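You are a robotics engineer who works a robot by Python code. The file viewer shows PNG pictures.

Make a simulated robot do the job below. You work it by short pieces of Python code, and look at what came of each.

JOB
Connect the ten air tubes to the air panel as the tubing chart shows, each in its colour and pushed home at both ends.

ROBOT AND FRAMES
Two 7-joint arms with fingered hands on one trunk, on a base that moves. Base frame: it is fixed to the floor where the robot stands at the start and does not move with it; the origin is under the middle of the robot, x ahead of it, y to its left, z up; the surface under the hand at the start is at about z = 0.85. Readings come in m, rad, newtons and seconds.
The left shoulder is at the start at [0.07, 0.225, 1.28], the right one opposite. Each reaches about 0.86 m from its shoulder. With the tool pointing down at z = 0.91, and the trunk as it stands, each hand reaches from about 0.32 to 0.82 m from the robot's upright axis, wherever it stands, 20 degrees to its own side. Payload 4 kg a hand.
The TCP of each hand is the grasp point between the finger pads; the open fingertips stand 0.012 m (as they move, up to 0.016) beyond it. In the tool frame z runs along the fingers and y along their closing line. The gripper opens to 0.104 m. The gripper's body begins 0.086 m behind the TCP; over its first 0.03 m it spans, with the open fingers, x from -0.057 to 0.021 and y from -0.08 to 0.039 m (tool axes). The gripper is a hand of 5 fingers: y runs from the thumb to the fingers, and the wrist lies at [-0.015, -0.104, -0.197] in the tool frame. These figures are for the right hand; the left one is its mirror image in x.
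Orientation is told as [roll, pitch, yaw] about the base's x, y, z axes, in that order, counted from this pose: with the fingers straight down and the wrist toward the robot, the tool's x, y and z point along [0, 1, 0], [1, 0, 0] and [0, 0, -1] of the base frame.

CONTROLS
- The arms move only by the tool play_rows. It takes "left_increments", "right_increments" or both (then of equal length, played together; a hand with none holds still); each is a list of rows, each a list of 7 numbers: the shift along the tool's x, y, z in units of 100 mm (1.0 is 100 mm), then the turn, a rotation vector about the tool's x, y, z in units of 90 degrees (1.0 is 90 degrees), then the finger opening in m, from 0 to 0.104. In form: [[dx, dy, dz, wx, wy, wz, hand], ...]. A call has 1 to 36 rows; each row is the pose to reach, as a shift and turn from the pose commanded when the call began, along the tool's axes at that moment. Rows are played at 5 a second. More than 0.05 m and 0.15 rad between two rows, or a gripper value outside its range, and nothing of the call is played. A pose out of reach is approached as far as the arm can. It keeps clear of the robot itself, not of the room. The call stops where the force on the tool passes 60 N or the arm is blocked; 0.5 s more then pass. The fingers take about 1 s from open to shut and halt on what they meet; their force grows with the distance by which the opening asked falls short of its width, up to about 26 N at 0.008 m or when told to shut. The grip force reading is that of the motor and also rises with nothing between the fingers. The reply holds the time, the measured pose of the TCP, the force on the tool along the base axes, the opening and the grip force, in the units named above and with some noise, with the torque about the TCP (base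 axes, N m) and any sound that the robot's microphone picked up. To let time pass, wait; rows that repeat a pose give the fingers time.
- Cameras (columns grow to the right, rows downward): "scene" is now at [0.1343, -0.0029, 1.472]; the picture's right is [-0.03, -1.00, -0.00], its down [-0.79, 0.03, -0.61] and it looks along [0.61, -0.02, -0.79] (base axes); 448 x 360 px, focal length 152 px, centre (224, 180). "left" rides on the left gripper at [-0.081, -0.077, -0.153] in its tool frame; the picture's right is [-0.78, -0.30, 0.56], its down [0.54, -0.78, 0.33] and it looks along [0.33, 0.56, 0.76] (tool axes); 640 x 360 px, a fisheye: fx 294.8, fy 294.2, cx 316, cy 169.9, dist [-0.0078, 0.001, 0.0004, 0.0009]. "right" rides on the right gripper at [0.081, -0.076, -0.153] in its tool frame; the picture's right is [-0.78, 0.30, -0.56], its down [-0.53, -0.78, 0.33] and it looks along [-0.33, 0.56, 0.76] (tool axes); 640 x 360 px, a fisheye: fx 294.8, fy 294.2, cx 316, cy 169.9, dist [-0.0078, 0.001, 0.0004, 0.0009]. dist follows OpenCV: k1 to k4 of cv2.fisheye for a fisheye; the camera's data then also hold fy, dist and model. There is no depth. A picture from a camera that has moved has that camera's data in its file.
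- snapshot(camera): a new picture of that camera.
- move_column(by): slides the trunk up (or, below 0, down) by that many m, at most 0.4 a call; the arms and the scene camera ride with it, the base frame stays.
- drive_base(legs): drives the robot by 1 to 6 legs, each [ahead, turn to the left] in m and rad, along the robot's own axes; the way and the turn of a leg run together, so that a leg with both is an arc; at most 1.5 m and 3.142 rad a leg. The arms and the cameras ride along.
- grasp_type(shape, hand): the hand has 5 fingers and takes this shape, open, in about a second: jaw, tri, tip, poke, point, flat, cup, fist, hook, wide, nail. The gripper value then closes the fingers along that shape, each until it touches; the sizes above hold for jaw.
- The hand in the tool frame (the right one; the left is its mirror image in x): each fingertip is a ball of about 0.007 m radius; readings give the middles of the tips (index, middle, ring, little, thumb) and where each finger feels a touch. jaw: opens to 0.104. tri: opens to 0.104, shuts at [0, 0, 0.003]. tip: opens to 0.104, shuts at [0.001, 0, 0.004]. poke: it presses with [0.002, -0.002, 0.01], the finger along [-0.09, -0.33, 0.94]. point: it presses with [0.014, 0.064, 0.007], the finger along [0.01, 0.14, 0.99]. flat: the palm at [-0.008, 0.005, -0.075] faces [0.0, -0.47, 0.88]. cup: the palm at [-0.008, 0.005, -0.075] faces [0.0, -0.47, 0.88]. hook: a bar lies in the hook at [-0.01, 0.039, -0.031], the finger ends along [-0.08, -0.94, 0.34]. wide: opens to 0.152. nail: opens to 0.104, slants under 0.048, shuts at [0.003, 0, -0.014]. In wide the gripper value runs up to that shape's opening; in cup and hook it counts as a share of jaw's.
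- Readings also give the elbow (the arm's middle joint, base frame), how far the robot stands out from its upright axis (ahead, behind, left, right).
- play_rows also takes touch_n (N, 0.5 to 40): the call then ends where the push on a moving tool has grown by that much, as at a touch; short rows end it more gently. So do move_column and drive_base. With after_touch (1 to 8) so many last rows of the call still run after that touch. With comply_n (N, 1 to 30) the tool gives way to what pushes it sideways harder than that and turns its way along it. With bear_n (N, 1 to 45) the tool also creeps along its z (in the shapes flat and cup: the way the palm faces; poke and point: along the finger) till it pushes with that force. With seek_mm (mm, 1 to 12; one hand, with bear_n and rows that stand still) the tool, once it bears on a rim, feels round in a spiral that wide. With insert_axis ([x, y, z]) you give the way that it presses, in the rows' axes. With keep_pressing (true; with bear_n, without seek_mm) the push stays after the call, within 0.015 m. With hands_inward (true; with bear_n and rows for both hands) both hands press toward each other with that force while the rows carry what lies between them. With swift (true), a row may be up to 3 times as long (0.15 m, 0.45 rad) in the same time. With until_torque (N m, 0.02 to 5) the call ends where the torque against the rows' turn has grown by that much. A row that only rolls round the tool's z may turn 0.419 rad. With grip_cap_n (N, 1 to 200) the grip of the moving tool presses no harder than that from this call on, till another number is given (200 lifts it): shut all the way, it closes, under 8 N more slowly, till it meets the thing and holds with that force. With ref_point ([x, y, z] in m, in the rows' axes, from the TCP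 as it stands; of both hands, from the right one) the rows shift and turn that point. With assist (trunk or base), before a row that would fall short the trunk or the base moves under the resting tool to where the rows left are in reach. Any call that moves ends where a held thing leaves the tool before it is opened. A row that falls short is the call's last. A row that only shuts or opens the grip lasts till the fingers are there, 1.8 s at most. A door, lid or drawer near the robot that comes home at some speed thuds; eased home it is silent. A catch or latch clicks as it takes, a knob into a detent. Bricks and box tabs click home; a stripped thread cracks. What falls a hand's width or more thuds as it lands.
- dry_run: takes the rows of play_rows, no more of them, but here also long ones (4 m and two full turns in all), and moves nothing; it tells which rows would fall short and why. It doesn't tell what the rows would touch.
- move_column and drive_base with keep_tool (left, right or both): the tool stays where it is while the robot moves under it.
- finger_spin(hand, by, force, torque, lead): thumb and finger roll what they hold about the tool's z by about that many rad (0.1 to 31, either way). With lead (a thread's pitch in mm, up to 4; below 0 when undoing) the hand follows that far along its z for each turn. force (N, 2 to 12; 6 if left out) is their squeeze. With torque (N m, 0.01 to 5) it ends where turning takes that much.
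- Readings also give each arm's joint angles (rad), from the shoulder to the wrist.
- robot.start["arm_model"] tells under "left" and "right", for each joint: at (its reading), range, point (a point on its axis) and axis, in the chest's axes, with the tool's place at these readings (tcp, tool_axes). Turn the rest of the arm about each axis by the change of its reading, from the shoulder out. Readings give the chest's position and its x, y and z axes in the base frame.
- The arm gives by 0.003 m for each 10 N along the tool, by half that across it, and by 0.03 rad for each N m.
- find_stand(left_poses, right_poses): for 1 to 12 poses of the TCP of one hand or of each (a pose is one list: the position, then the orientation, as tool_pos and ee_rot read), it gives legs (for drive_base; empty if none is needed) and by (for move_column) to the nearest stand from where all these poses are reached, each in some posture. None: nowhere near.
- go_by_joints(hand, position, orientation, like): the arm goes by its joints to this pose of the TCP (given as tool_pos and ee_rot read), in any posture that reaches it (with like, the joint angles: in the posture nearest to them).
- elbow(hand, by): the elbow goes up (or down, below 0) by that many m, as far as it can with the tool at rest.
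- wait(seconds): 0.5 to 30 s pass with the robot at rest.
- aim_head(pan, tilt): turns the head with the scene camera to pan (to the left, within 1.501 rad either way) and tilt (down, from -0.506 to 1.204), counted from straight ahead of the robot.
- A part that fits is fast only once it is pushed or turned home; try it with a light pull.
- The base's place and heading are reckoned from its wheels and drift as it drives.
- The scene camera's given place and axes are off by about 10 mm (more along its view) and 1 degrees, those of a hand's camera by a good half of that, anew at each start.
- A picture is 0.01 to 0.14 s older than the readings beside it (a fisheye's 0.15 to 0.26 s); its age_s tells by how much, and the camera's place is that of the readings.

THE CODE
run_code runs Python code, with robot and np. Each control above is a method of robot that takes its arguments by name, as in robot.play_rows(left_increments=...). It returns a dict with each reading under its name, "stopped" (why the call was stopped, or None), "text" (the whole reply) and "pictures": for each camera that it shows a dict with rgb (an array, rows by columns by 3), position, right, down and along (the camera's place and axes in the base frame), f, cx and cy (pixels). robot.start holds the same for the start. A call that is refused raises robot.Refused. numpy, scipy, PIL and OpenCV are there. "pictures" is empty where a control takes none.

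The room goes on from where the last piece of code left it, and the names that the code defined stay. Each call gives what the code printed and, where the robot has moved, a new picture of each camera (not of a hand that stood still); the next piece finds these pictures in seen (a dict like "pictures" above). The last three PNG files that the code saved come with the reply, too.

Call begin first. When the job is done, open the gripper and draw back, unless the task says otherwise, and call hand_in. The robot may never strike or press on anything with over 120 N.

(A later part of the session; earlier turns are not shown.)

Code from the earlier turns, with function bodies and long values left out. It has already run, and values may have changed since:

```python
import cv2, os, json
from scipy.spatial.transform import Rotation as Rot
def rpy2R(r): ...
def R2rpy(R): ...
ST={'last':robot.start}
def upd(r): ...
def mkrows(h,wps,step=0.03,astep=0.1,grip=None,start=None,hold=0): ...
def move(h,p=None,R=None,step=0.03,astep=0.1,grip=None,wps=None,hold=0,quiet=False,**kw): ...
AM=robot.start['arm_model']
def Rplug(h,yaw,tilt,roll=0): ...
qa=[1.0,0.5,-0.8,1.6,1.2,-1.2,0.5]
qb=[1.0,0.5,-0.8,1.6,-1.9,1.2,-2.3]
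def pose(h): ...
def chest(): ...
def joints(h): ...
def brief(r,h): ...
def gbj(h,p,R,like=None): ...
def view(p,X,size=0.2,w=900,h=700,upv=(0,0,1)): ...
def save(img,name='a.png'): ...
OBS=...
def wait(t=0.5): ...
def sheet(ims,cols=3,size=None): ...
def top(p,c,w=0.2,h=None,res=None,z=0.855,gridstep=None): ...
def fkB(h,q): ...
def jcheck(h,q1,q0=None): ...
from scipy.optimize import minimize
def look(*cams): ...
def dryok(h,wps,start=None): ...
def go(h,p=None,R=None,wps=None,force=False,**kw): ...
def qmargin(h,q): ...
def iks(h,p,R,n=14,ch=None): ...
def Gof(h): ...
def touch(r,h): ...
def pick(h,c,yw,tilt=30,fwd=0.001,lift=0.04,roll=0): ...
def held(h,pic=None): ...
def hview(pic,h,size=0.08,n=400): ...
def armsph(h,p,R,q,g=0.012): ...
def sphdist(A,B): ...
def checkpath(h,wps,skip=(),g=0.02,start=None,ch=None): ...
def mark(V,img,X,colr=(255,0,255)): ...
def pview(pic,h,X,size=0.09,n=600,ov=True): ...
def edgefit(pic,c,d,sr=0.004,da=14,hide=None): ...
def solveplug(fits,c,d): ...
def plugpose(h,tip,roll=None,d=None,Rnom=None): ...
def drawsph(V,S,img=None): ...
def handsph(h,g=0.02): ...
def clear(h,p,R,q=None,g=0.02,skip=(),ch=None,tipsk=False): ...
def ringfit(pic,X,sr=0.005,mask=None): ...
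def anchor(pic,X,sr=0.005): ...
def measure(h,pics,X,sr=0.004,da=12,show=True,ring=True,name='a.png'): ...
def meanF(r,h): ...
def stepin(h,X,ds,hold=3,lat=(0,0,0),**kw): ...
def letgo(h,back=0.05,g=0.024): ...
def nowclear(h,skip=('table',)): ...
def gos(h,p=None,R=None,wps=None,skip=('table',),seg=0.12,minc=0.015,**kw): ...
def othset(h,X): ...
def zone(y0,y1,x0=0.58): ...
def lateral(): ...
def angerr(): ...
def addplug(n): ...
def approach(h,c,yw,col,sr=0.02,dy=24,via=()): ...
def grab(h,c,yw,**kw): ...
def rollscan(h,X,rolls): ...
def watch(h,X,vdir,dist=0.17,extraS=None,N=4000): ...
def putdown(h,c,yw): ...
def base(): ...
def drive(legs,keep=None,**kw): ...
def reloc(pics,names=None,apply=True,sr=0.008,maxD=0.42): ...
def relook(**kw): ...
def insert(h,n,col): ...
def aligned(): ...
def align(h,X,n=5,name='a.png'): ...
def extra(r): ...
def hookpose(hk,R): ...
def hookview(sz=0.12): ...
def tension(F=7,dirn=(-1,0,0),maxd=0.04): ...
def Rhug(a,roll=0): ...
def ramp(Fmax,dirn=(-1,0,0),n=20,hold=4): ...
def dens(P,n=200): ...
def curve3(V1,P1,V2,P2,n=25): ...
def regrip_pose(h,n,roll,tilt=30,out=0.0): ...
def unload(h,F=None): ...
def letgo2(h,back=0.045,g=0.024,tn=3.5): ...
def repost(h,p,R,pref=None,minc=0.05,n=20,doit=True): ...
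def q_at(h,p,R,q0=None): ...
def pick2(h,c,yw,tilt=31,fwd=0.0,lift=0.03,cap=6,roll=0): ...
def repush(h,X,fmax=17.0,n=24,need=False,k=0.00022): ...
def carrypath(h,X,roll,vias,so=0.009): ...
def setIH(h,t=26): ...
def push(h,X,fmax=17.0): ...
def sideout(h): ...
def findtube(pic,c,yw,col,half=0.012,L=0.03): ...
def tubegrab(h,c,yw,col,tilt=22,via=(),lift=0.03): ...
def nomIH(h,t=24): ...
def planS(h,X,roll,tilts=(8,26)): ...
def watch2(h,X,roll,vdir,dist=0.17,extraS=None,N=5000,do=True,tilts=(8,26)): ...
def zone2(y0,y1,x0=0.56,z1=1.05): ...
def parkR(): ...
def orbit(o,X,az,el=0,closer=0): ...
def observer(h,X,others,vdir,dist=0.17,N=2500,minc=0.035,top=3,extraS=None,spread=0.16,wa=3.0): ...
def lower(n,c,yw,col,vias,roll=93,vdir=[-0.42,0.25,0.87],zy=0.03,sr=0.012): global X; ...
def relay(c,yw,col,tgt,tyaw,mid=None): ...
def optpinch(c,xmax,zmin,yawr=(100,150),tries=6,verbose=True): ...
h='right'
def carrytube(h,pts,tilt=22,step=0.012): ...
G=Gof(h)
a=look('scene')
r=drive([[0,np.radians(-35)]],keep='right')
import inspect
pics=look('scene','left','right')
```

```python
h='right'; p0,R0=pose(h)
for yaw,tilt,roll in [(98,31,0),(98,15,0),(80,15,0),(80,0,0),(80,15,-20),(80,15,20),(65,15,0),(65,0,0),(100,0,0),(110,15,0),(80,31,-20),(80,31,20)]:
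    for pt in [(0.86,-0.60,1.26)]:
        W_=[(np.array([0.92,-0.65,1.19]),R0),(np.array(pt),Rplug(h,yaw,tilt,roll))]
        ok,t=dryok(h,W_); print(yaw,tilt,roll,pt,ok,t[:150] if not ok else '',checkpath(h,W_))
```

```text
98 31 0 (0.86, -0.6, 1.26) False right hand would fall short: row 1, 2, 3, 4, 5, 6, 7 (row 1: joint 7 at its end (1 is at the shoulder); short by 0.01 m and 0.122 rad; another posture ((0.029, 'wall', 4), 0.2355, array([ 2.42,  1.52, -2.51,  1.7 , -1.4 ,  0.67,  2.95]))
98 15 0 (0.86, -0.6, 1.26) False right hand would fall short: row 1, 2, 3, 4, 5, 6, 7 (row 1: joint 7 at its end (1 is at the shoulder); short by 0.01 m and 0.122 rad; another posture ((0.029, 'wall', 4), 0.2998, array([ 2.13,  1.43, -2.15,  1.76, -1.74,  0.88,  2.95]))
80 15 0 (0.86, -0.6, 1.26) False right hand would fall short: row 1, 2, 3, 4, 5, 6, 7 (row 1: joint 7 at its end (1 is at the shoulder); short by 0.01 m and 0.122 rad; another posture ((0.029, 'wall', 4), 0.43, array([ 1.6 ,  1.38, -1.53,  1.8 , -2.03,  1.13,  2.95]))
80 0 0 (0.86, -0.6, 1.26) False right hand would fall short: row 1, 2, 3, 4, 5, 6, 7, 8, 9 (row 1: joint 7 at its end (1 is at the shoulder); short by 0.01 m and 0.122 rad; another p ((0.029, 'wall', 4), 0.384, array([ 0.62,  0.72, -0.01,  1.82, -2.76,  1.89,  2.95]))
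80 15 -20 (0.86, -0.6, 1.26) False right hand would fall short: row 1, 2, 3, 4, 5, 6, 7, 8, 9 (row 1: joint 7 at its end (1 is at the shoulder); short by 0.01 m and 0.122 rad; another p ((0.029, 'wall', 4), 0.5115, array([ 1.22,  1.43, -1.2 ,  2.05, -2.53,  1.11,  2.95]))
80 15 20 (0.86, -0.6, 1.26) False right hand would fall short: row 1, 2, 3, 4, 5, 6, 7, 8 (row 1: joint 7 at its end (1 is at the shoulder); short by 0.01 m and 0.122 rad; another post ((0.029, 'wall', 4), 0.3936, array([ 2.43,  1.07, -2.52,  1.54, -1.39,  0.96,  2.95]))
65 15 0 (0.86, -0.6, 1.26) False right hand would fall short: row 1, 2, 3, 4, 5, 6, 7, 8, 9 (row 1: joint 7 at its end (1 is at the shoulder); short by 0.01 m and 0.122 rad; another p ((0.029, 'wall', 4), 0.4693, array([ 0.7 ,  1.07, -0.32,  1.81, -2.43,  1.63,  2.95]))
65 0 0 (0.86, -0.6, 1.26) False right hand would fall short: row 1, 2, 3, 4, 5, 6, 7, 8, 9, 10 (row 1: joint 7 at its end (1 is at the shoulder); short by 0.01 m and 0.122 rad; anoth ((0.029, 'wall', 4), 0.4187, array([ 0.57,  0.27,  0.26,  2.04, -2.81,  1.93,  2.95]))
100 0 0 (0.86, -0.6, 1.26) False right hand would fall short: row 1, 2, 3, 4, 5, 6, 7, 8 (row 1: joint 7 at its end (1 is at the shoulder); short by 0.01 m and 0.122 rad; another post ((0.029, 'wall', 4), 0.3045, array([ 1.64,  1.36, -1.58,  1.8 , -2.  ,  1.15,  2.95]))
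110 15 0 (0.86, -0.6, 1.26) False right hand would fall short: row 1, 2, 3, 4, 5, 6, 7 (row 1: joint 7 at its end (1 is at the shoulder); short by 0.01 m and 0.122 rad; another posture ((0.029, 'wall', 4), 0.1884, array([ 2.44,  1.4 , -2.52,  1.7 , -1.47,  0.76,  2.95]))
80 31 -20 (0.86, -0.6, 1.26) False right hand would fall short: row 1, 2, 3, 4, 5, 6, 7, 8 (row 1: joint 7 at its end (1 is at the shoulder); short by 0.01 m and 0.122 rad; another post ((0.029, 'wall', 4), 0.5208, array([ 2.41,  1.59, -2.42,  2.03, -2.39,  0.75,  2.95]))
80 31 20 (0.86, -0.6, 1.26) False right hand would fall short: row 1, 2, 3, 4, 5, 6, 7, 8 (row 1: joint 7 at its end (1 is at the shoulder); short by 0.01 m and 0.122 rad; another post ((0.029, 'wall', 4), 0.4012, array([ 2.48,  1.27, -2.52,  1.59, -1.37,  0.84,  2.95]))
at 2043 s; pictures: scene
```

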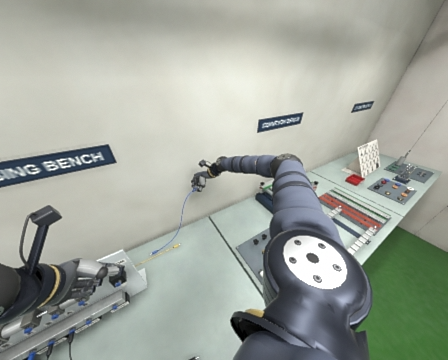

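```python
def ytr(h,R):
    s=1 if h=='right' else -1
    best=minimize(lambda x:np.linalg.norm(Rot.from_matrix(Rplug(h,*x).T@R).as_rotvec()),[90*s,20,0],method='Nelder-Mead'); return best.x.round(0)
q=joints(h)
for j in range(7):
    q2=q.copy(); q2[j]-=0.3; p,R=fkB(h,q2); print(j+1,p.round(3),ytr(h,R))
print(qa,qb)
for pt,yaw in [((0.945,-0.669,1.159),98),((0.8,-0.66,1.2),98),((0.8,-0.66,1.2),70),((0.65,-0.66,1.12),50),((0.5,-0.66,0.9),45)]:
    print(pt,yaw)
    for q_ in iks(h,np.array(pt),Rplug(h,yaw,28,0),n=16)[:6]: print('   ',q_.round(2))
```

```text
1 [ 0.848 -0.717  1.022] [97. 26. 18.]
2 [ 0.927 -0.482  1.149] [115.  34.   2.]
3 [ 0.866 -0.73   1.048] [97. 22. 16.]
4 [ 0.992 -0.804  1.174] [82. 26. -2.]
5 [ 0.945 -0.71   1.136] [103.  15.   1.]
6 [ 1.001 -0.689  1.187] [ 88.  30. -12.]
7 [ 0.942 -0.679  1.152] [110.  21.  -4.]
[1.0, 0.5, -0.8, 1.6, 1.2, -1.2, 0.5] [1.0, 0.5, -0.8, 1.6, -1.9, 1.2, -2.3]
(0.945, -0.669, 1.159) 98
    [ 0.53  1.2  -0.46  1.19  1.66 -0.84  0.12]
    [ 0.47  1.14 -0.31  1.19  1.56 -0.91  0.12]
    [ 0.47  1.14 -0.31  1.19  1.56 -0.91  0.12]
    [ 0.74  1.29 -0.84  1.19  1.85 -0.73  0.09]
    [ 0.42  1.05 -0.13  1.19  1.43 -1.01  0.11]
    [ 0.95  1.33 -1.15  1.19  1.97 -0.66  0.05]
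(0.8, -0.66, 1.2) 98
    [-0.28  0.94  0.6   1.88  1.27 -1.2   0.41]
    [-0.21  0.87  0.61  1.88  1.22 -1.28  0.38]
    [ 0.9   1.78 -1.26  1.88  1.8  -0.42  0.45]
    [ 0.73  1.79 -1.13  1.88  1.85 -0.38  0.42]
    [ 0.71  1.8  -1.11  1.88  1.86 -0.37  0.42]
    [ 0.62  1.81 -1.05  1.88  1.9  -0.35  0.39]
(0.8, -0.66, 1.2) 70
    [ 0.51  1.84 -0.96  2.12  0.69 -0.57  1.96]
    [ 0.53  1.84 -0.98  2.12  0.7  -0.58  1.95]
    [ 0.63  1.82 -1.05  2.12  0.72 -0.6   1.91]
    [-0.35  0.9   0.56  2.12  0.78 -1.24  1.1 ]
    [-0.21  0.75  0.57  2.12  0.72 -1.37  0.96]
    [-0.2   0.75  0.57  2.12  0.72 -1.37  0.95]
(0.65, -0.66, 1.12) 50
(0.5, -0.66, 0.9) 45
    [-0.92  0.66 -0.36  2.   -0.89 -1.01  2.68]
    [-0.93  0.63 -0.34  2.   -0.89 -0.98  2.65]
    [-0.96 -0.16  0.27  2.   -0.54 -0.36  1.62]
    [-0.98 -0.09  0.22  2.   -0.66 -0.4   1.8 ]
    [-0.92 -0.29  0.38  2.   -0.24 -0.3   1.22]
    [-0.66  0.94 -0.8   2.   -0.79 -1.28  2.94]
at 2043 s; pictures: none, as the robot has not moved
```

```python
res=[]
for yaw in (110,125,140):
  for tilt in (0,15,30):
    for roll in (0,20,40):
        W_=[(np.array([0.935,-0.665,1.16]),Rplug(h,110,21,-2)),(np.array([0.90,-0.58,1.31]),Rplug(h,yaw,tilt,roll))]
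        c=checkpath(h,W_,g=0.006)
        if c[1]<0.02: print(yaw,tilt,roll,c,dryok(h,W_)[0])
```

```text
125 30 0 ((0.024, 'wall', 4), 0.0087, array([ 1.67,  1.27, -1.61,  1.22, -0.94,  1.08,  2.95])) False
140 0 0 ((0.024, 'wall', 4), 0.0, array([ 1.65,  1.27, -1.48,  1.45, -1.41,  1.11,  2.89])) False
140 0 20 ((0.024, 'wall', 4), 0.0076, array([ 1.79,  1.03, -1.64,  1.19, -1.44,  1.43,  2.89])) False
140 0 40 ((0.024, 'wall', 4), 0.0112, array([ 1.81,  0.74, -1.79,  0.81, -1.42,  1.7 ,  2.78])) False
140 15 0 ((0.024, 'wall', 4), 0.0, array([ 1.64,  1.21, -1.49,  1.22, -1.12,  1.2 ,  2.77])) False
140 15 20 ((0.024, 'wall', 4), 0.0, array([ 1.74,  0.97, -1.61,  0.94, -1.23,  1.52,  2.84])) False
140 15 40 ((0.007, 'wall', 19), 0.0071, array([ 1.74,  0.62, -1.76,  0.4 , -1.28,  1.81,  2.7 ])) False
140 30 0 ((0.024, 'wall', 4), 0.0, array([ 1.59,  1.13, -1.5 ,  0.96, -0.87,  1.34,  2.68])) False
140 30 20 ((0.024, 'wall', 4), 0.0, array([ 1.69,  0.89, -1.61,  0.65, -1.02,  1.63,  2.79])) False
140 30 40 ((-0.019, 'wall', 19), 0.0172, array([ 1.71,  0.72, -1.69,  0.48, -1.14,  1.85,  2.88])) False
at 2043 s; pictures: scene
```

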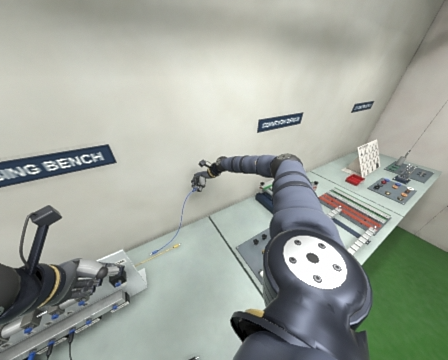

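```python
for W_ in ([(np.array([0.935,-0.665,1.16]),Rplug(h,115,21,-2))],
           [(np.array([0.935,-0.665,1.16]),Rplug(h,120,21,-2)),(np.array([0.91,-0.58,1.31]),Rplug(h,140,15,0))],
           [(np.array([0.935,-0.665,1.16]),Rplug(h,120,21,-2)),(np.array([0.91,-0.58,1.31]),Rplug(h,150,20,0))],
           [(np.array([0.935,-0.665,1.16]),Rplug(h,120,21,-2)),(np.array([0.91,-0.60,1.28]),Rplug(h,140,15,-15))]):
    print(dryok(h,W_),checkpath(h,W_,g=0.006))
```

```text
(False, 'right hand would fall short: row 3, 4, 5, 6 (row 3: joint 3, 7 at its end (1 is at the shoulder); short by 0.004 m and 0.157 rad; another posture of the arm reaches the last pose; with assist the robot looks for a place from which the rows are in reach)') ((0.023, 'wall', 6), 0.0, array([ 1.39,  1.3 , -1.7 ,  1.11, -0.84,  0.72,  2.71]))
(False, 'right hand would fall short: row 3, 4, 5, 6, 7, 8, 9, 10 (row 3: joint 3, 7 at its end (1 is at the shoulder); short by 0.003 m and 0.105 rad; another posture of the arm reaches the last pose; with assist the robot looks for a place from which the rows are in reach)') ((0.022, 'wall', 6), 0.0, array([ 1.64,  1.18, -1.5 ,  1.16, -1.11,  1.21,  2.74]))
(False, 'right hand would fall short: row 3, 4, 5, 6, 7, 8 (row 3: joint 3, 7 at its end (1 is at the shoulder); short by 0.003 m and 0.105 rad; another posture of the arm reaches the last pose; with assist the robot looks for a place from which the rows are in reach)') ((0.022, 'wall', 6), 0.0, array([ 1.62,  1.06, -1.49,  0.91, -0.96,  1.4 ,  2.49]))
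(False, 'right hand would fall short: row 3, 4, 5, 6, 7, 8, 9, 10 (row 3: joint 3, 7 at its end (1 is at the shoulder); short by 0.003 m and 0.105 rad; another posture of the arm reaches the last pose; with assist the robot looks for a place from which the rows are in reach)') ((0.022, 'wall', 6), 0.0, array([ 1.44,  1.34, -1.43,  1.27, -0.85,  0.93,  2.45]))
at 2043 s; pictures: scene
```

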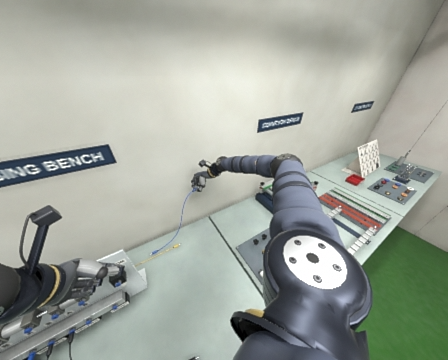

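```python
print(ytr(h,pose(h)[1]), fkB(h,joints(h))[0], ytr(h,fkB(h,joints(h))[1]))
print(np.round(mkrows(h,[(np.array([0.935,-0.665,1.16]),Rplug(h,115,21,-2))],0.045,0.14),3))
print(robot.dry_run(right_increments=[[0,0,0,0,0,0,0]])['text'][:300])
```

```text
[106.  62.  -0.] [ 0.9435 -0.6697  1.1596] [98. 31.  2.]
[[ 0.006 -0.014  0.008  0.009 -0.076 -0.015  0.   ]
 [ 0.011 -0.028  0.017  0.018 -0.152 -0.031  0.   ]
 [ 0.017 -0.042  0.025  0.028 -0.227 -0.046  0.   ]
 [ 0.022 -0.056  0.033  0.037 -0.303 -0.061  0.   ]
 [ 0.028 -0.07   0.042  0.046 -0.379 -0.077  0.   ]
 [ 0.034 -0.084  0.05   0.055 -0.455 -0.092  0.   ]]
every row is in reach
right fingertips at the last pose, as now bent (base frame): [[1.086, -0.439, 1.173], [1.086, -0.473, 1.202], [1.09, -0.49, 1.199], [1.093, -0.502, 1.198], [1.066, -0.448, 1.174]]
at 2043 s; pictures: scene
```

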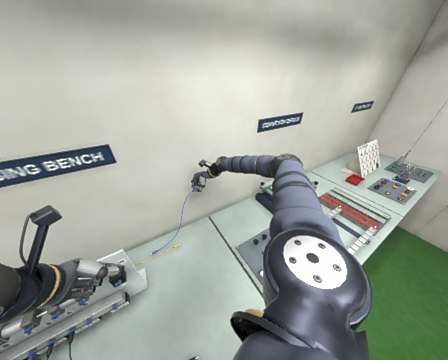

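```python
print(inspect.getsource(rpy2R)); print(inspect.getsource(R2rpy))
R0=np.array([[0,1,0],[1,0,0],[0,0,-1]],float).T
import types,dis
used=set()
def gl(co):
    for i in dis.get_instructions(co):
        if i.opname=='LOAD_GLOBAL': used.add(i.argval)
    for k in co.co_consts:
        if isinstance(k,types.CodeType): gl(k)
for k_,v_ in list(globals().items()):
    if isinstance(v_,types.FunctionType) and v_.__globals__ is globals(): gl(v_.__code__)
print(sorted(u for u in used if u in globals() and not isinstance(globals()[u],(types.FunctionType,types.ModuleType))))
print(ytr(h,pose(h)[1]))
```

```text
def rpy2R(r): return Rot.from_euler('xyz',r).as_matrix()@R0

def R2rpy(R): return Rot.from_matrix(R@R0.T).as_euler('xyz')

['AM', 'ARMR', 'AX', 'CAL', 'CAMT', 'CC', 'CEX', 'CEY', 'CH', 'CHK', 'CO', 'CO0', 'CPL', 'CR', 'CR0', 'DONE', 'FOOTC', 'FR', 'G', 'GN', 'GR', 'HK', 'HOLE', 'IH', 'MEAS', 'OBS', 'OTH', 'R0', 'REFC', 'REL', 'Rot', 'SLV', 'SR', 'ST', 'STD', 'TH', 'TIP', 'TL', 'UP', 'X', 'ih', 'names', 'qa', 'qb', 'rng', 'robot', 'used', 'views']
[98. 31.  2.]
at 2043 s; pictures: none, as the robot has not moved
```

```python
for yaw,tilt,roll in [(110,21,0),(125,15,0),(125,30,0),(140,15,0),(140,0,0),(140,15,-15),(125,15,-15),(110,15,-20),(110,0,-20)]:
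    W_=[(np.array([0.93,-0.665,1.16]),Rplug(h,112,21,-2)),(np.array([0.90,-0.60,1.31]),Rplug(h,yaw,tilt,roll))]
    ok,t=dryok(h,W_); print(yaw,tilt,roll,ok,t[28:110] if not ok else '',checkpath(h,W_,g=0.006))
```

```text
110 21 0 False  row 6, 7 (row 6: joint 3, 7 at its end (1 is at the shoulder); short by 0.043 m a ((0.035, 'wall', 6), 0.1376, array([ 2.5 ,  1.26, -2.52,  1.49, -1.09,  0.75,  2.95]))
125 15 0 True  ((0.035, 'wall', 6), 0.0331, array([ 1.87,  1.31, -1.79,  1.38, -1.2 ,  1.03,  2.95]))
125 30 0 True  ((0.035, 'wall', 6), 0.0014, array([ 1.58,  1.29, -1.48,  1.2 , -0.97,  1.14,  2.95]))
140 15 0 True  ((0.035, 'wall', 6), 0.0014, array([ 1.62,  1.24, -1.47,  1.2 , -1.11,  1.23,  2.72]))
140 0 0 True  ((0.035, 'wall', 6), 0.0014, array([ 1.63,  1.3 , -1.45,  1.43, -1.39,  1.13,  2.84]))
140 15 -15 True  ((0.035, 'wall', 6), 0.0014, array([ 1.48,  1.37, -1.4 ,  1.33, -0.91,  0.98,  2.54]))
125 15 -15 True  ((0.035, 'wall', 6), 0.0026, array([ 1.5 ,  1.46, -1.43,  1.54, -1.19,  0.76,  2.95]))
110 15 -20 False  row 5, 6, 7 (row 5: joint 3, 7 at its end (1 is at the shoulder); short by 0.01 m ((0.035, 'wall', 6), 0.1841, array([ 1.71,  1.54, -1.68,  1.75, -1.67,  0.58,  2.95]))
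110 0 -20 False  row 5, 6, 7 (row 5: joint 3, 7 at its end (1 is at the shoulder); short by 0.038  ((0.035, 'wall', 6), 0.2594, array([ 1.07,  1.46, -0.94,  1.86, -2.13,  0.85,  2.95]))
at 2043 s; pictures: scene
```

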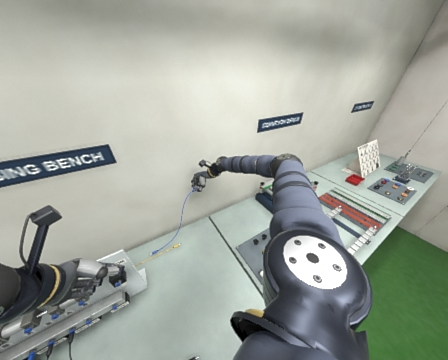

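```python
W_=[(np.array([0.93,-0.665,1.16]),Rplug(h,112,21,-2)),(np.array([0.90,-0.60,1.31]),Rplug(h,140,12,-8))]
r=go(h,wps=W_,step=0.015,astep=0.06); brief(r,h)
pics=look('left','right'); save(sheet(pics,1),'b.png')
save(view(pics[0],[0.9,-0.48,1.0],0.6,700,700),'a.png')
```

```text
right t 2047.1 pos [ 0.8998 -0.6004  1.3109] rpy [12.1 -7.8 49.9] F [-0.1  0.8 -0.1] gap 0.006 gf 3.1 q [ 1.68  1.34 -1.59  1.33 -1.03  1.04  2.65] stop None
at 2048 s; pictures: scene, right, b.png, a.png
```

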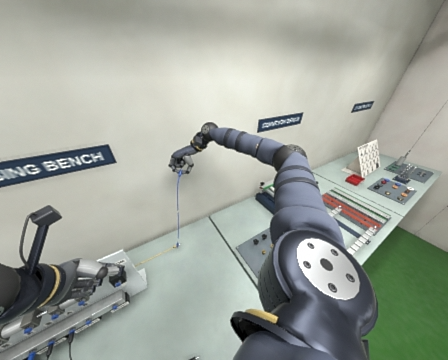

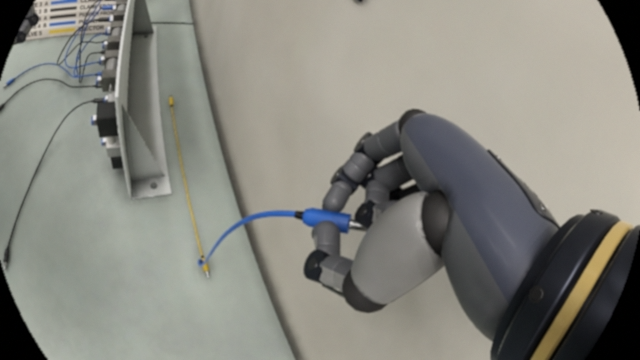

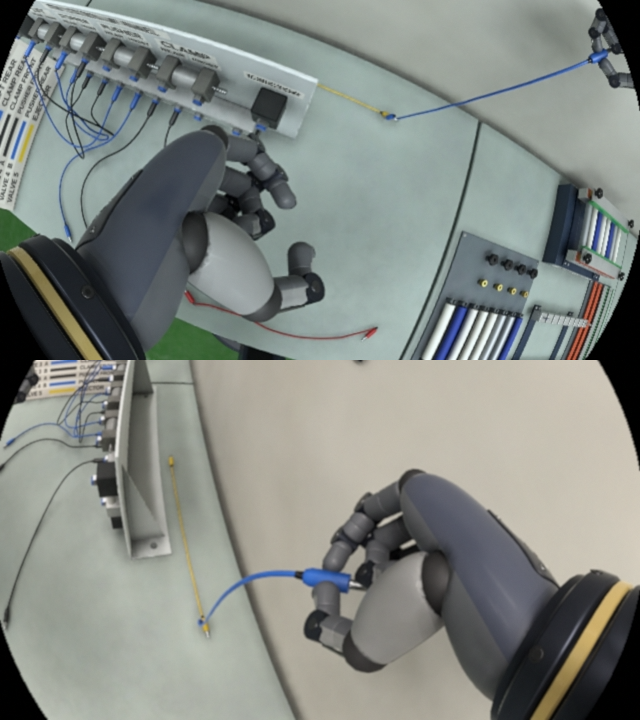

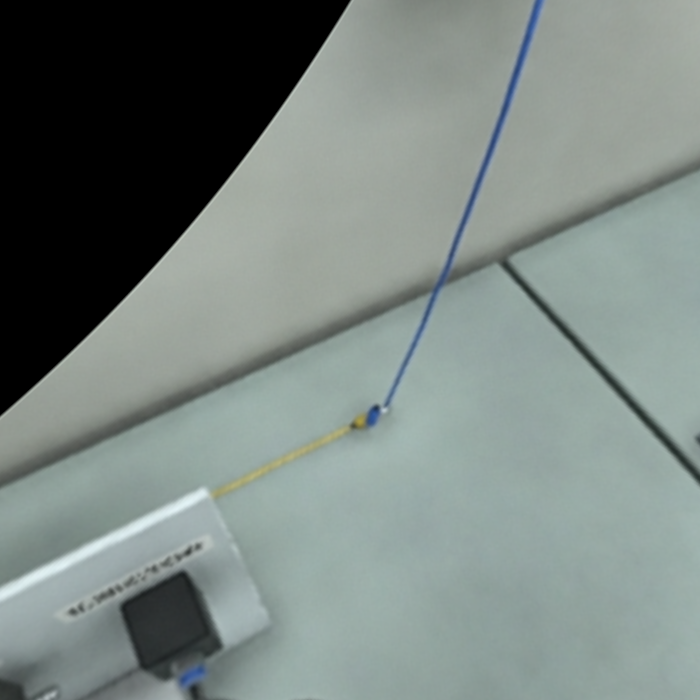

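```python
r=go(h,np.array([0.89,-0.60,1.36]),Rplug(h,143,12,-8),step=0.012,astep=0.06); brief(r,h)
r=drive([[-0.20,0.0]]); brief(r,h); brief(r,'left')
pics=look('left','right'); save(sheet(pics,1),'b.png')
```

```text
right t 2050.4 pos [ 0.8891 -0.6006  1.3599] rpy [11.9 -8.  52.9] F [-0.   0.9 -0.9] gap 0.006 gf 3.2 q [ 1.76  1.32 -1.53  1.31 -1.05  1.18  2.67] stop None 
base [ 0.0089 -0.5262 26.2865  1.4441] None 
right t 2052.2 pos [ 0.7132 -0.6856  1.358 ] rpy [11.8 -8.  52.9] F [ 0.7  0.  -0.7] gap 0.006 gf 2.9 q [ 1.76  1.32 -1.53  1.31 -1.05  1.18  2.67] stop None 
left t 2052.2 pos [ 0.4408 -0.4421  1.2705] rpy [-35.   30.5  36.4] F [ 0.6 -0.  -0.5] gap 0.0243 gf 0.0 q [ 1.34  0.3  -1.3   1.96  1.15 -1.41  2.12] stop None
at 2053 s; pictures: scene, right, left, b.png
```

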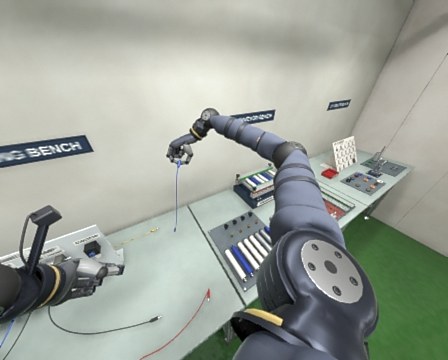

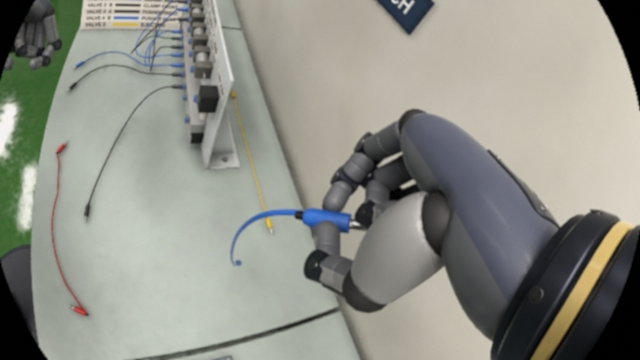

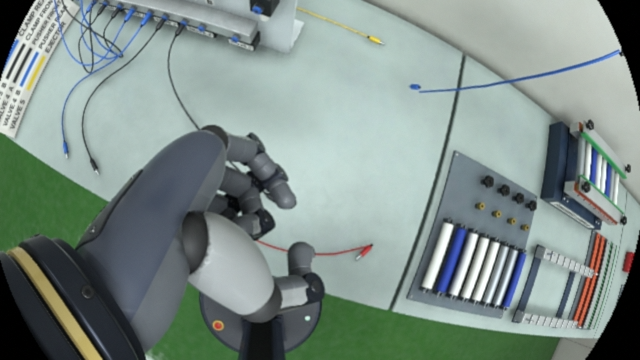

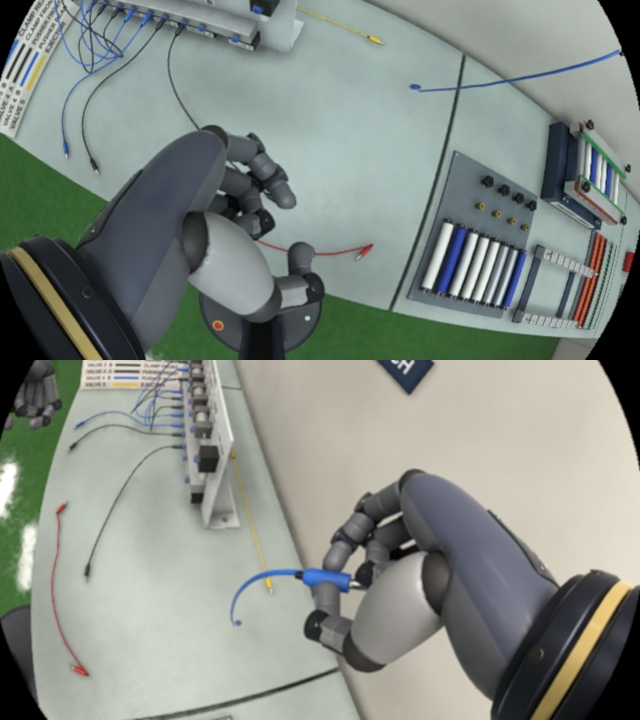

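```python
for pt_,yw_ in [((0.70,-0.55,1.36),110),((0.70,-0.55,1.36),90),((0.70,-0.62,1.36),120)]:
    print(pt_,yw_)
    for q_ in iks(h,np.array(pt_),Rplug(h,yw_,15,0),n=16)[:5]: print('   ',q_.round(2),jcheck(h,q_))
```

```text
(0.7, -0.55, 1.36) 110
    [ 1.5   1.09 -1.15  1.62  1.35 -1.27  0.72] ((0.17, 'wall', 2), array([ 0.7   , -0.6889,  1.358 ]), array([ 0.8393, -0.55  ,  1.5736]))
    [ 1.3   1.03 -0.87  1.62  1.25 -1.38  0.68] ((0.166, 'wall', 2), array([ 0.7   , -0.6889,  1.358 ]), array([ 0.8445, -0.55  ,  1.5841]))
    [ 1.28  1.02 -0.83  1.62  1.24 -1.4   0.68] ((0.166, 'wall', 2), array([ 0.7   , -0.6889,  1.358 ]), array([ 0.845 , -0.55  ,  1.5856]))
    [ 1.27  1.01 -0.82  1.62  1.23 -1.4   0.68] ((0.166, 'wall', 2), array([ 0.7   , -0.6889,  1.358 ]), array([ 0.8453, -0.55  ,  1.5864]))
    [ 1.27  1.01 -0.81  1.62  1.23 -1.41  0.67] ((0.166, 'wall', 2), array([ 0.7   , -0.6889,  1.358 ]), array([ 0.8454, -0.55  ,  1.5868]))
(0.7, -0.55, 1.36) 90
    [ 1.58  1.07 -1.27  1.73 -1.99  1.38 -1.96] ((0.248, 'wall', 7), array([ 0.7   , -0.6905,  1.3433]), array([ 0.7652, -0.5481,  1.3765]))
    [ 1.53  1.06 -1.19  1.73 -2.02  1.41 -1.97] ((0.248, 'wall', 7), array([ 0.7   , -0.6902,  1.3433]), array([ 0.7647, -0.5477,  1.3762]))
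    [ 1.5   1.06 -1.16  1.73 -2.03  1.42 -1.98] ((0.248, 'wall', 7), array([ 0.7   , -0.6901,  1.3433]), array([ 0.7645, -0.5475,  1.376 ]))
    [ 1.5   1.05 -1.15  1.73 -2.03  1.42 -1.98] ((0.248, 'wall', 7), array([ 0.7   , -0.69  ,  1.3433]), array([ 0.7644, -0.5474,  1.376 ]))
    [ 1.43  1.04 -1.06  1.73  1.09 -1.45  1.14] ((0.18, 'wall', 2), array([ 0.7   , -0.6889,  1.358 ]), array([ 0.8288, -0.5452,  1.5799]))
(0.7, -0.62, 1.36) 120
    [ 1.53  1.24 -1.19  1.55  1.61 -1.22  0.33] ((0.156, 'wall', 2), array([ 0.7   , -0.6889,  1.358 ]), array([ 0.8547, -0.5972,  1.5708]))
    [ 1.43  1.22 -1.07  1.55  1.57 -1.26  0.33] ((0.155, 'wall', 2), array([ 0.7   , -0.6889,  1.358 ]), array([ 0.8563, -0.5964,  1.5738]))
    [ 1.28  1.18 -0.85  1.55  1.51 -1.33  0.33] ((0.152, 'wall', 2), array([ 0.7   , -0.6889,  1.358 ]), array([ 0.8593, -0.5934,  1.5804]))
    [ 1.21  1.15 -0.74  1.55  1.46 -1.37  0.32] ((0.151, 'wall', 2), array([ 0.7   , -0.6889,  1.358 ]), array([ 0.861 , -0.5909,  1.585 ]))
    [ 1.17  1.14 -0.68  1.55  1.44 -1.39  0.32] ((0.15, 'wall', 2), array([ 0.7   , -0.6889,  1.358 ]), array([ 0.8618, -0.5894,  1.5875]))
at 2053 s; pictures: none, as the robot has not moved
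```

```python
seq=[np.array([1.5,1.3,-1.4,1.55,-1.0,0.4,2.7]),np.array([1.45,1.25,-1.3,1.6,1.4,-0.4,0.4]),np.array([1.43,1.04,-1.06,1.73,1.09,-1.45,1.14])]
qq=joints(h)
for q_ in seq:
    p_,R_=fkB(h,q_); print(p_.round(3),R_[:,0].round(2),R_[:,2].round(2),jcheck(h,q_,qq)); qq=q_
```

```text
[ 0.758 -0.568  1.388] [-0.77  0.62  0.16] [ 0.3   0.57 -0.76] ((0.232, 'wall', 7), array([ 0.7115, -0.6889,  1.358 ]), array([ 0.7581, -0.5683,  1.3881]))
[ 0.778 -0.556  1.4  ] [-0.61  0.75  0.25] [ 0.36  0.55 -0.75] ((0.205, 'wall', 2), array([ 0.7577, -0.5714,  1.3881]), array([ 0.8069, -0.5501,  1.4728]))
[ 0.698 -0.548  1.36 ] [-0.01  0.96  0.26] [-0.    0.26 -0.96] ((0.222, 'wall', 10), array([ 0.6981, -0.5563,  1.359 ]), array([ 0.7776, -0.5342,  1.3997]))
at 2053 s; pictures: none, as the robot has not moved
```

```python
for q_ in seq:
    p_,R_=fkB(h,q_); r=gbj(h,p_,R_,q_)
    if r['stopped']: break
pics=look('left','right'); save(sheet(pics,1),'b.png')
```

```text
right t 2056.6 pos [ 0.758  -0.5693  1.3887] rpy [ 11.9 -39.   43.6] F [-0.1  0.5  0.3] gap 0.005 gf 2.9 q [ 1.57  1.3  -1.47  1.54 -0.97  0.4   2.68] stop None 
Traceback (most recent call last):
  File "code260", line 2, in <module>
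    p_,R_=fkB(h,q_); r=gbj(h,p_,R_,q_)
                       ~~~^^^^^^^^^^^^
  File "code10", line 38, in gbj
    r=upd(robot.go_by_joints(hand=h,position=[float(x) for x in toW(p)],orientation=[float(x) for x in R2rpy(FR['R'].T@R)],**kw)); brief(r,h); return r
          ~~~~~~~~~~~~~~~~~~^^^^^^^^^^^^^^^^^^^^^^^^^^^^^^^^^^^^^^^^^^^^^^^^^^^^^^^^^^^^^^^^^^^^^^^^^^^^^^^^^^^^^^^^^^^^^^^^^^^^
Refused: it found no way there; nothing moved
at 2057 s; pictures: scene, right
```

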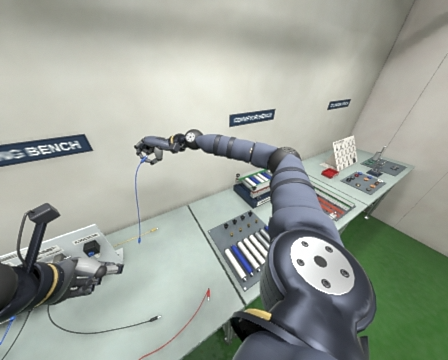

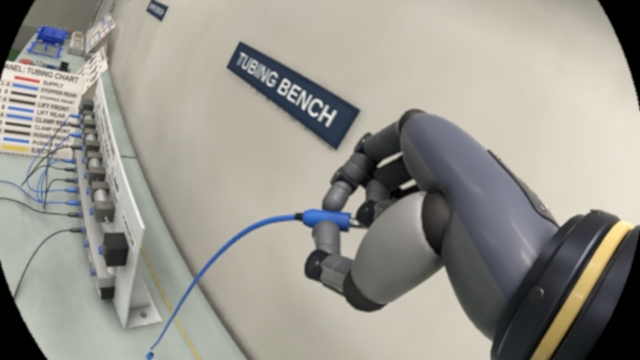

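```python
for q_ in [seq[2],np.array([1.45,1.15,-1.2,1.65,1.2,-0.9,0.7]),np.array([1.3,1.1,-0.9,1.6,1.2,-0.7,0.3]),np.array([1.5,1.09,-1.15,1.62,1.35,-1.27,0.72])]:
    p_,R_=fkB(h,q_); print(p_,jcheck(h,q_))
    try: r=gbj(h,p_,R_,q_); break
    except robot.Refused as e: print(e)
pics=look('left','right'); save(sheet(pics,1),'b.png')
```

```text
[ 0.6962 -0.5486  1.3558] ((0.185, 'wall', 2), array([ 0.6962, -0.5686,  1.3558]), array([ 0.8248, -0.5372,  1.5288]))
it found no way there; nothing moved
[ 0.7455 -0.5457  1.3621] ((0.189, 'wall', 2), array([ 0.7455, -0.5687,  1.3621]), array([ 0.8205, -0.5449,  1.4937]))
it found no way there; nothing moved
[ 0.7732 -0.5288  1.4455] ((0.199, 'wall', 2), array([ 0.7573, -0.5686,  1.3879]), array([ 0.8179, -0.5288,  1.523 ]))
it found no way there; nothing moved
[ 0.6994 -0.5529  1.357 ] ((0.173, 'wall', 2), array([ 0.6994, -0.5864,  1.357 ]), array([ 0.8364, -0.5471,  1.5167]))
it found no way there; nothing moved
at 2059 s; pictures: scene, b.png
```

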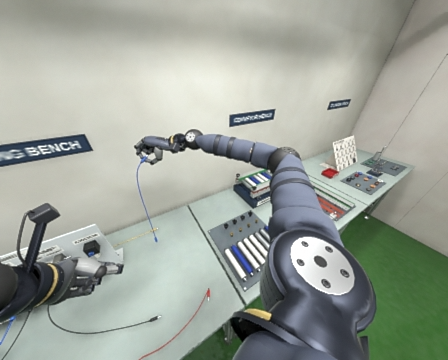

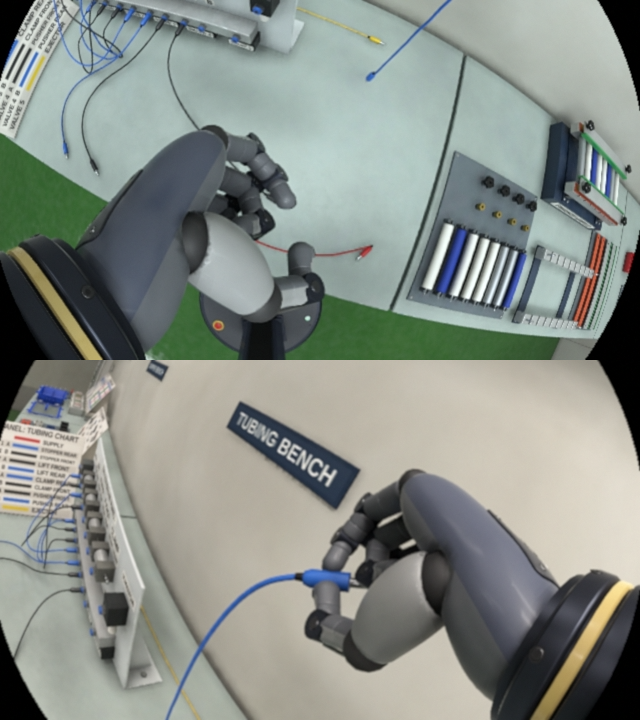

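```python
q0_=joints(h)
def jpath(h,qs,n=8):
    W_=[]; qq=joints(h)
    for q_ in qs:
        for t_ in np.linspace(0,1,n+1)[1:]: W_.append(fkB(h,qq+(q_-qq)*t_))
        qq=q_
    return W_
q1_=q0_.copy(); q1_[5]=-0.45
W_=jpath(h,[q1_]); print(W_[-1][0],W_[-1][1][:,0],W_[-1][1][:,2],dryok(h,W_),jcheck(h,q1_))
```

```text
[ 0.8349 -0.6408  1.5395] [-0.4884  0.8485  0.2036] [ 0.8351  0.5222 -0.1729] (True, 'every row is in reach') ((0.193, 'wall', 2), array([ 0.7579, -0.6408,  1.3877]), array([ 0.8349, -0.5692,  1.5395]))
at 2061 s; pictures: scene
```

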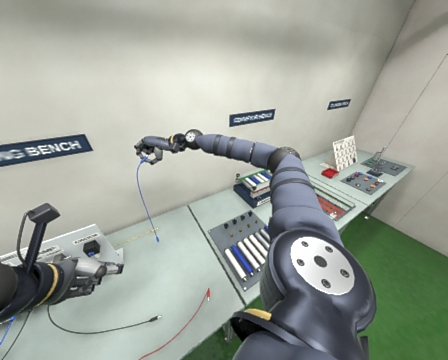

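```python
r=move(h,wps=W_,step=0.02,astep=0.08)
pics=look('left','right'); save(sheet(pics,1),'b.png')
```

```text
right t 2064.5 pos [ 0.8348 -0.6409  1.5399] rpy [ 50.  -74.4 -19.3] F [-0.2 -0.2 -0.5] gap 0.005 gf 3.3 q [ 1.49  1.29 -1.36  1.54 -0.93 -0.43  2.62] stop None
at 2065 s; pictures: scene, right, b.png
```

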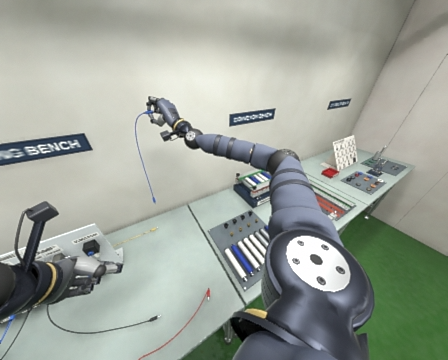

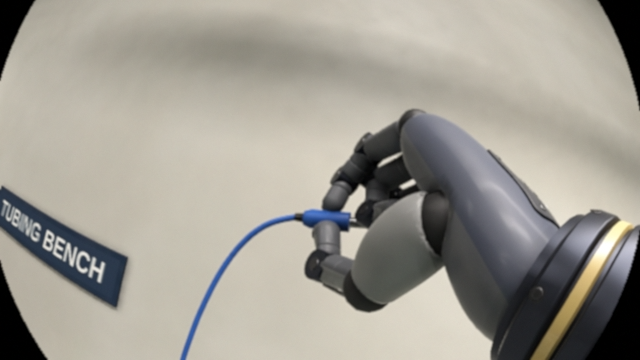

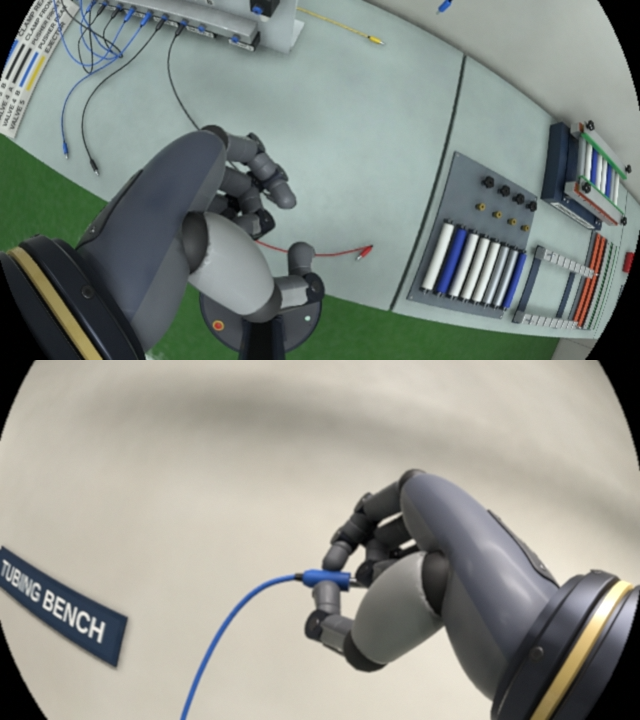

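```python
W_=jpath(h,[np.array([1.45,1.25,-1.3,1.6,0.2,-0.65,1.7]),np.array([1.43,1.04,-1.06,1.73,1.09,-1.45,1.14])],n=10)
print(dryok(h,W_),checkpath(h,W_,g=0.006),np.array([w[0] for w in W_]).max(0))
if dryok(h,W_)[0]: r=go(h,wps=W_,step=0.025,astep=0.1); brief(r,h)
pics=look('left','right'); save(sheet(pics,1),'b.png')
```

```text
(True, 'every row is in reach') ((0.163, 'wall', 2), 0.0, array([ 1.43,  1.04, -1.06,  1.73,  1.09, -1.45,  1.14])) [ 0.8563 -0.5492  1.5377]
right t 2071.3 pos [ 0.6951 -0.5494  1.3524] rpy [15.2 -0.1  0.8] F [-0.3 -0.1 -0.8] gap 0.0045 gf 3.5 q [ 1.81  1.1  -1.57  1.74  1.23 -1.25  1.22] stop None
at 2072 s; pictures: scene, right, b.png
```

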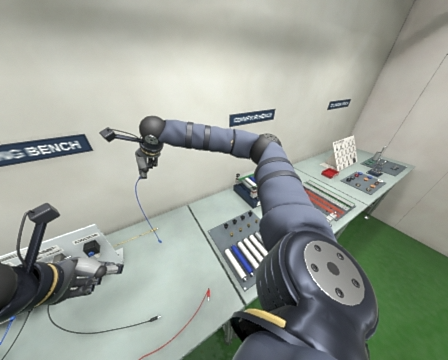

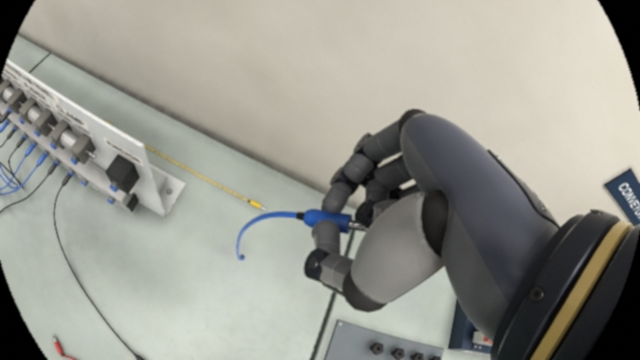

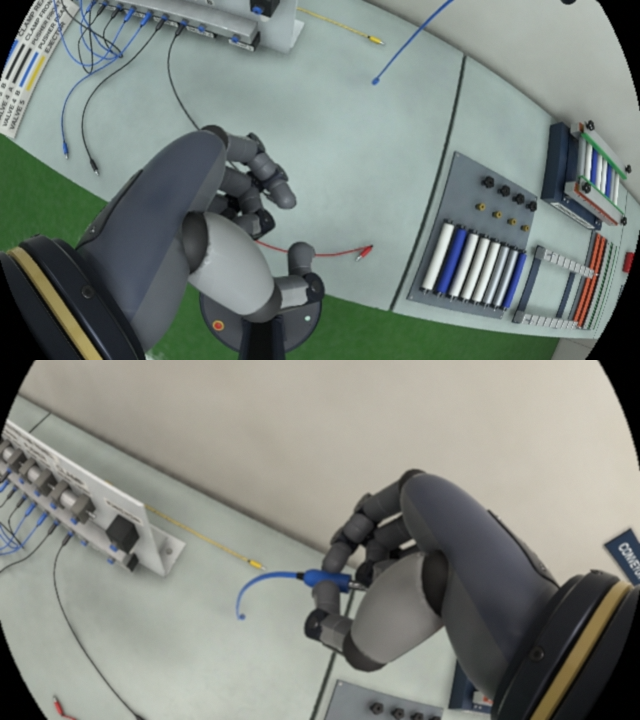

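```python
pl,Rl=pose('left')
Wl=[(np.array([0.42,-0.16,1.20]),Rl)]
print(dryok('left',Wl),checkpath('left',Wl)); r=gos('left',wps=Wl); brief(r,'left')
relook(sr=0.015); relook(sr=0.004)
W_=[(np.array([0.635,-0.33,1.35]),Rplug(h,80,15,0))]; print(dryok(h,W_),checkpath(h,W_,g=0.006))
r=gos(h,wps=W_,step=0.02,astep=0.08,seg=0.4); brief(r,h); wait()
pics=look('left','right'); save(sheet(pics,1),'b.png')
```

```text
(True, 'every row is in reach') ((0.188, 'other', 0), 0.0, array([ 1.14,  0.91, -1.17,  1.77,  1.44, -1.17,  1.3 ]))
left t 2078.3 pos [ 0.418  -0.1602  1.2009] rpy [-35.   30.3  36.2] F [-0.4  0.2  0. ] gap 0.0243 gf 0.1 q [ 1.16  0.92 -1.19  1.78  1.45 -1.16  1.31] stop None 
reloc: too few 0
reloc: too few 0
(True, 'every row is in reach') ((0.204, 'other', 0), 0.0, array([ 1.7 ,  0.46, -1.46,  1.54,  1.01, -1.59,  1.74]))
right t 2082.3 pos [ 0.6361 -0.3314  1.3496] rpy [15.4  0.  -9.9] F [ 0.4 -0.5  0.3] gap 0.0038 gf 4.0 q [ 1.81  0.47 -1.61  1.54  1.1  -1.5   1.79] stop None
at 2083 s; pictures: scene, right, left, b.png
```

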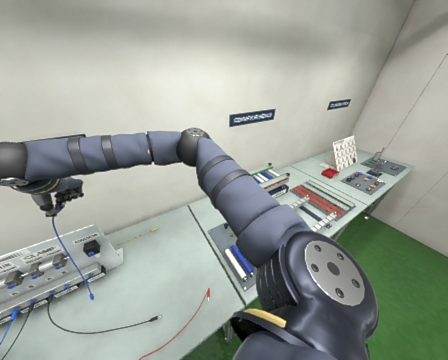

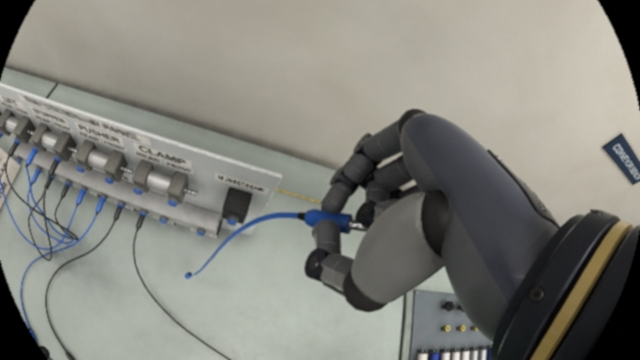

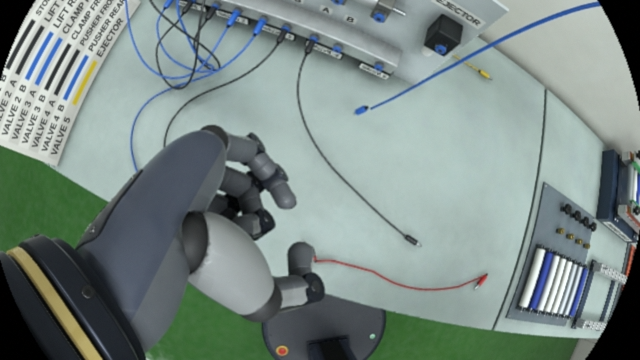

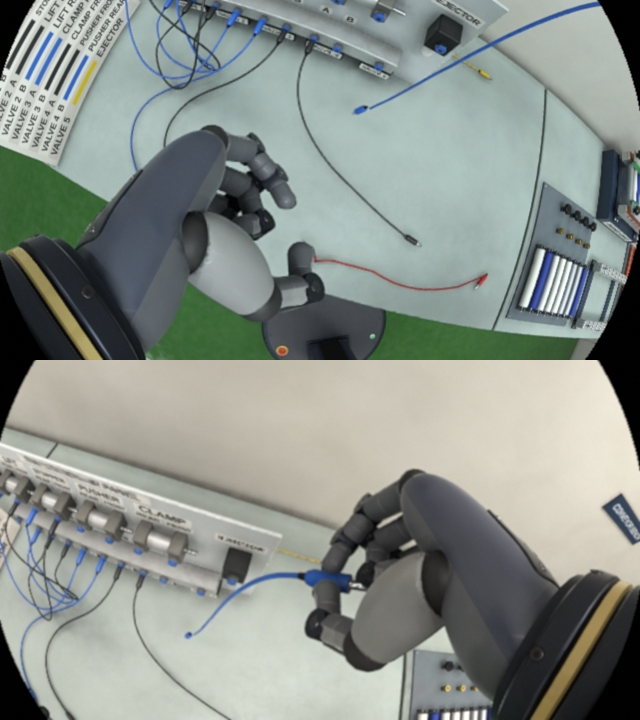

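```python
G_=Gof(h)
def gp(g_,yw_,t_=22,ro_=0,hh='right'):
    R_=Rplug(hh,yw_,t_,ro_); return (np.array(g_)-R_@Gof(hh),R_)
W_=[gp([0.635,-0.38,1.29],80,15),gp([0.605,-0.54,1.13],78,20),gp([0.565,-0.655,0.97],76),gp([0.545,-0.71,0.885],76)]
print(dryok(h,W_),checkpath(h,W_,('table',),g=0.006))
r=gos(h,wps=W_,step=0.025,astep=0.08,seg=0.4); brief(r,h)
pics=look('left','right'); save(sheet(pics,1),'b.png'); save(top(pics[0],[0.6,-0.45],0.8,0.6,0.001,gridstep=0.05),'c.png')
```

```text
(True, 'every row is in reach') ((0.019, 'conv', 7), 0.0, array([ 0.01,  1.08, -0.93,  1.61, -0.32, -0.58,  2.35]))
right t 2093.6 pos [ 0.5465 -0.7067  0.8707] rpy [ 21.9   0.1 -14.1] F [ 0.  -0.4 -0.4] gap 0.0034 gf 4.3 q [ 0.65  1.14 -1.81  1.61 -0.42 -0.7   2.82] stop None
at 2094 s; pictures: scene, right, b.png, c.png
```

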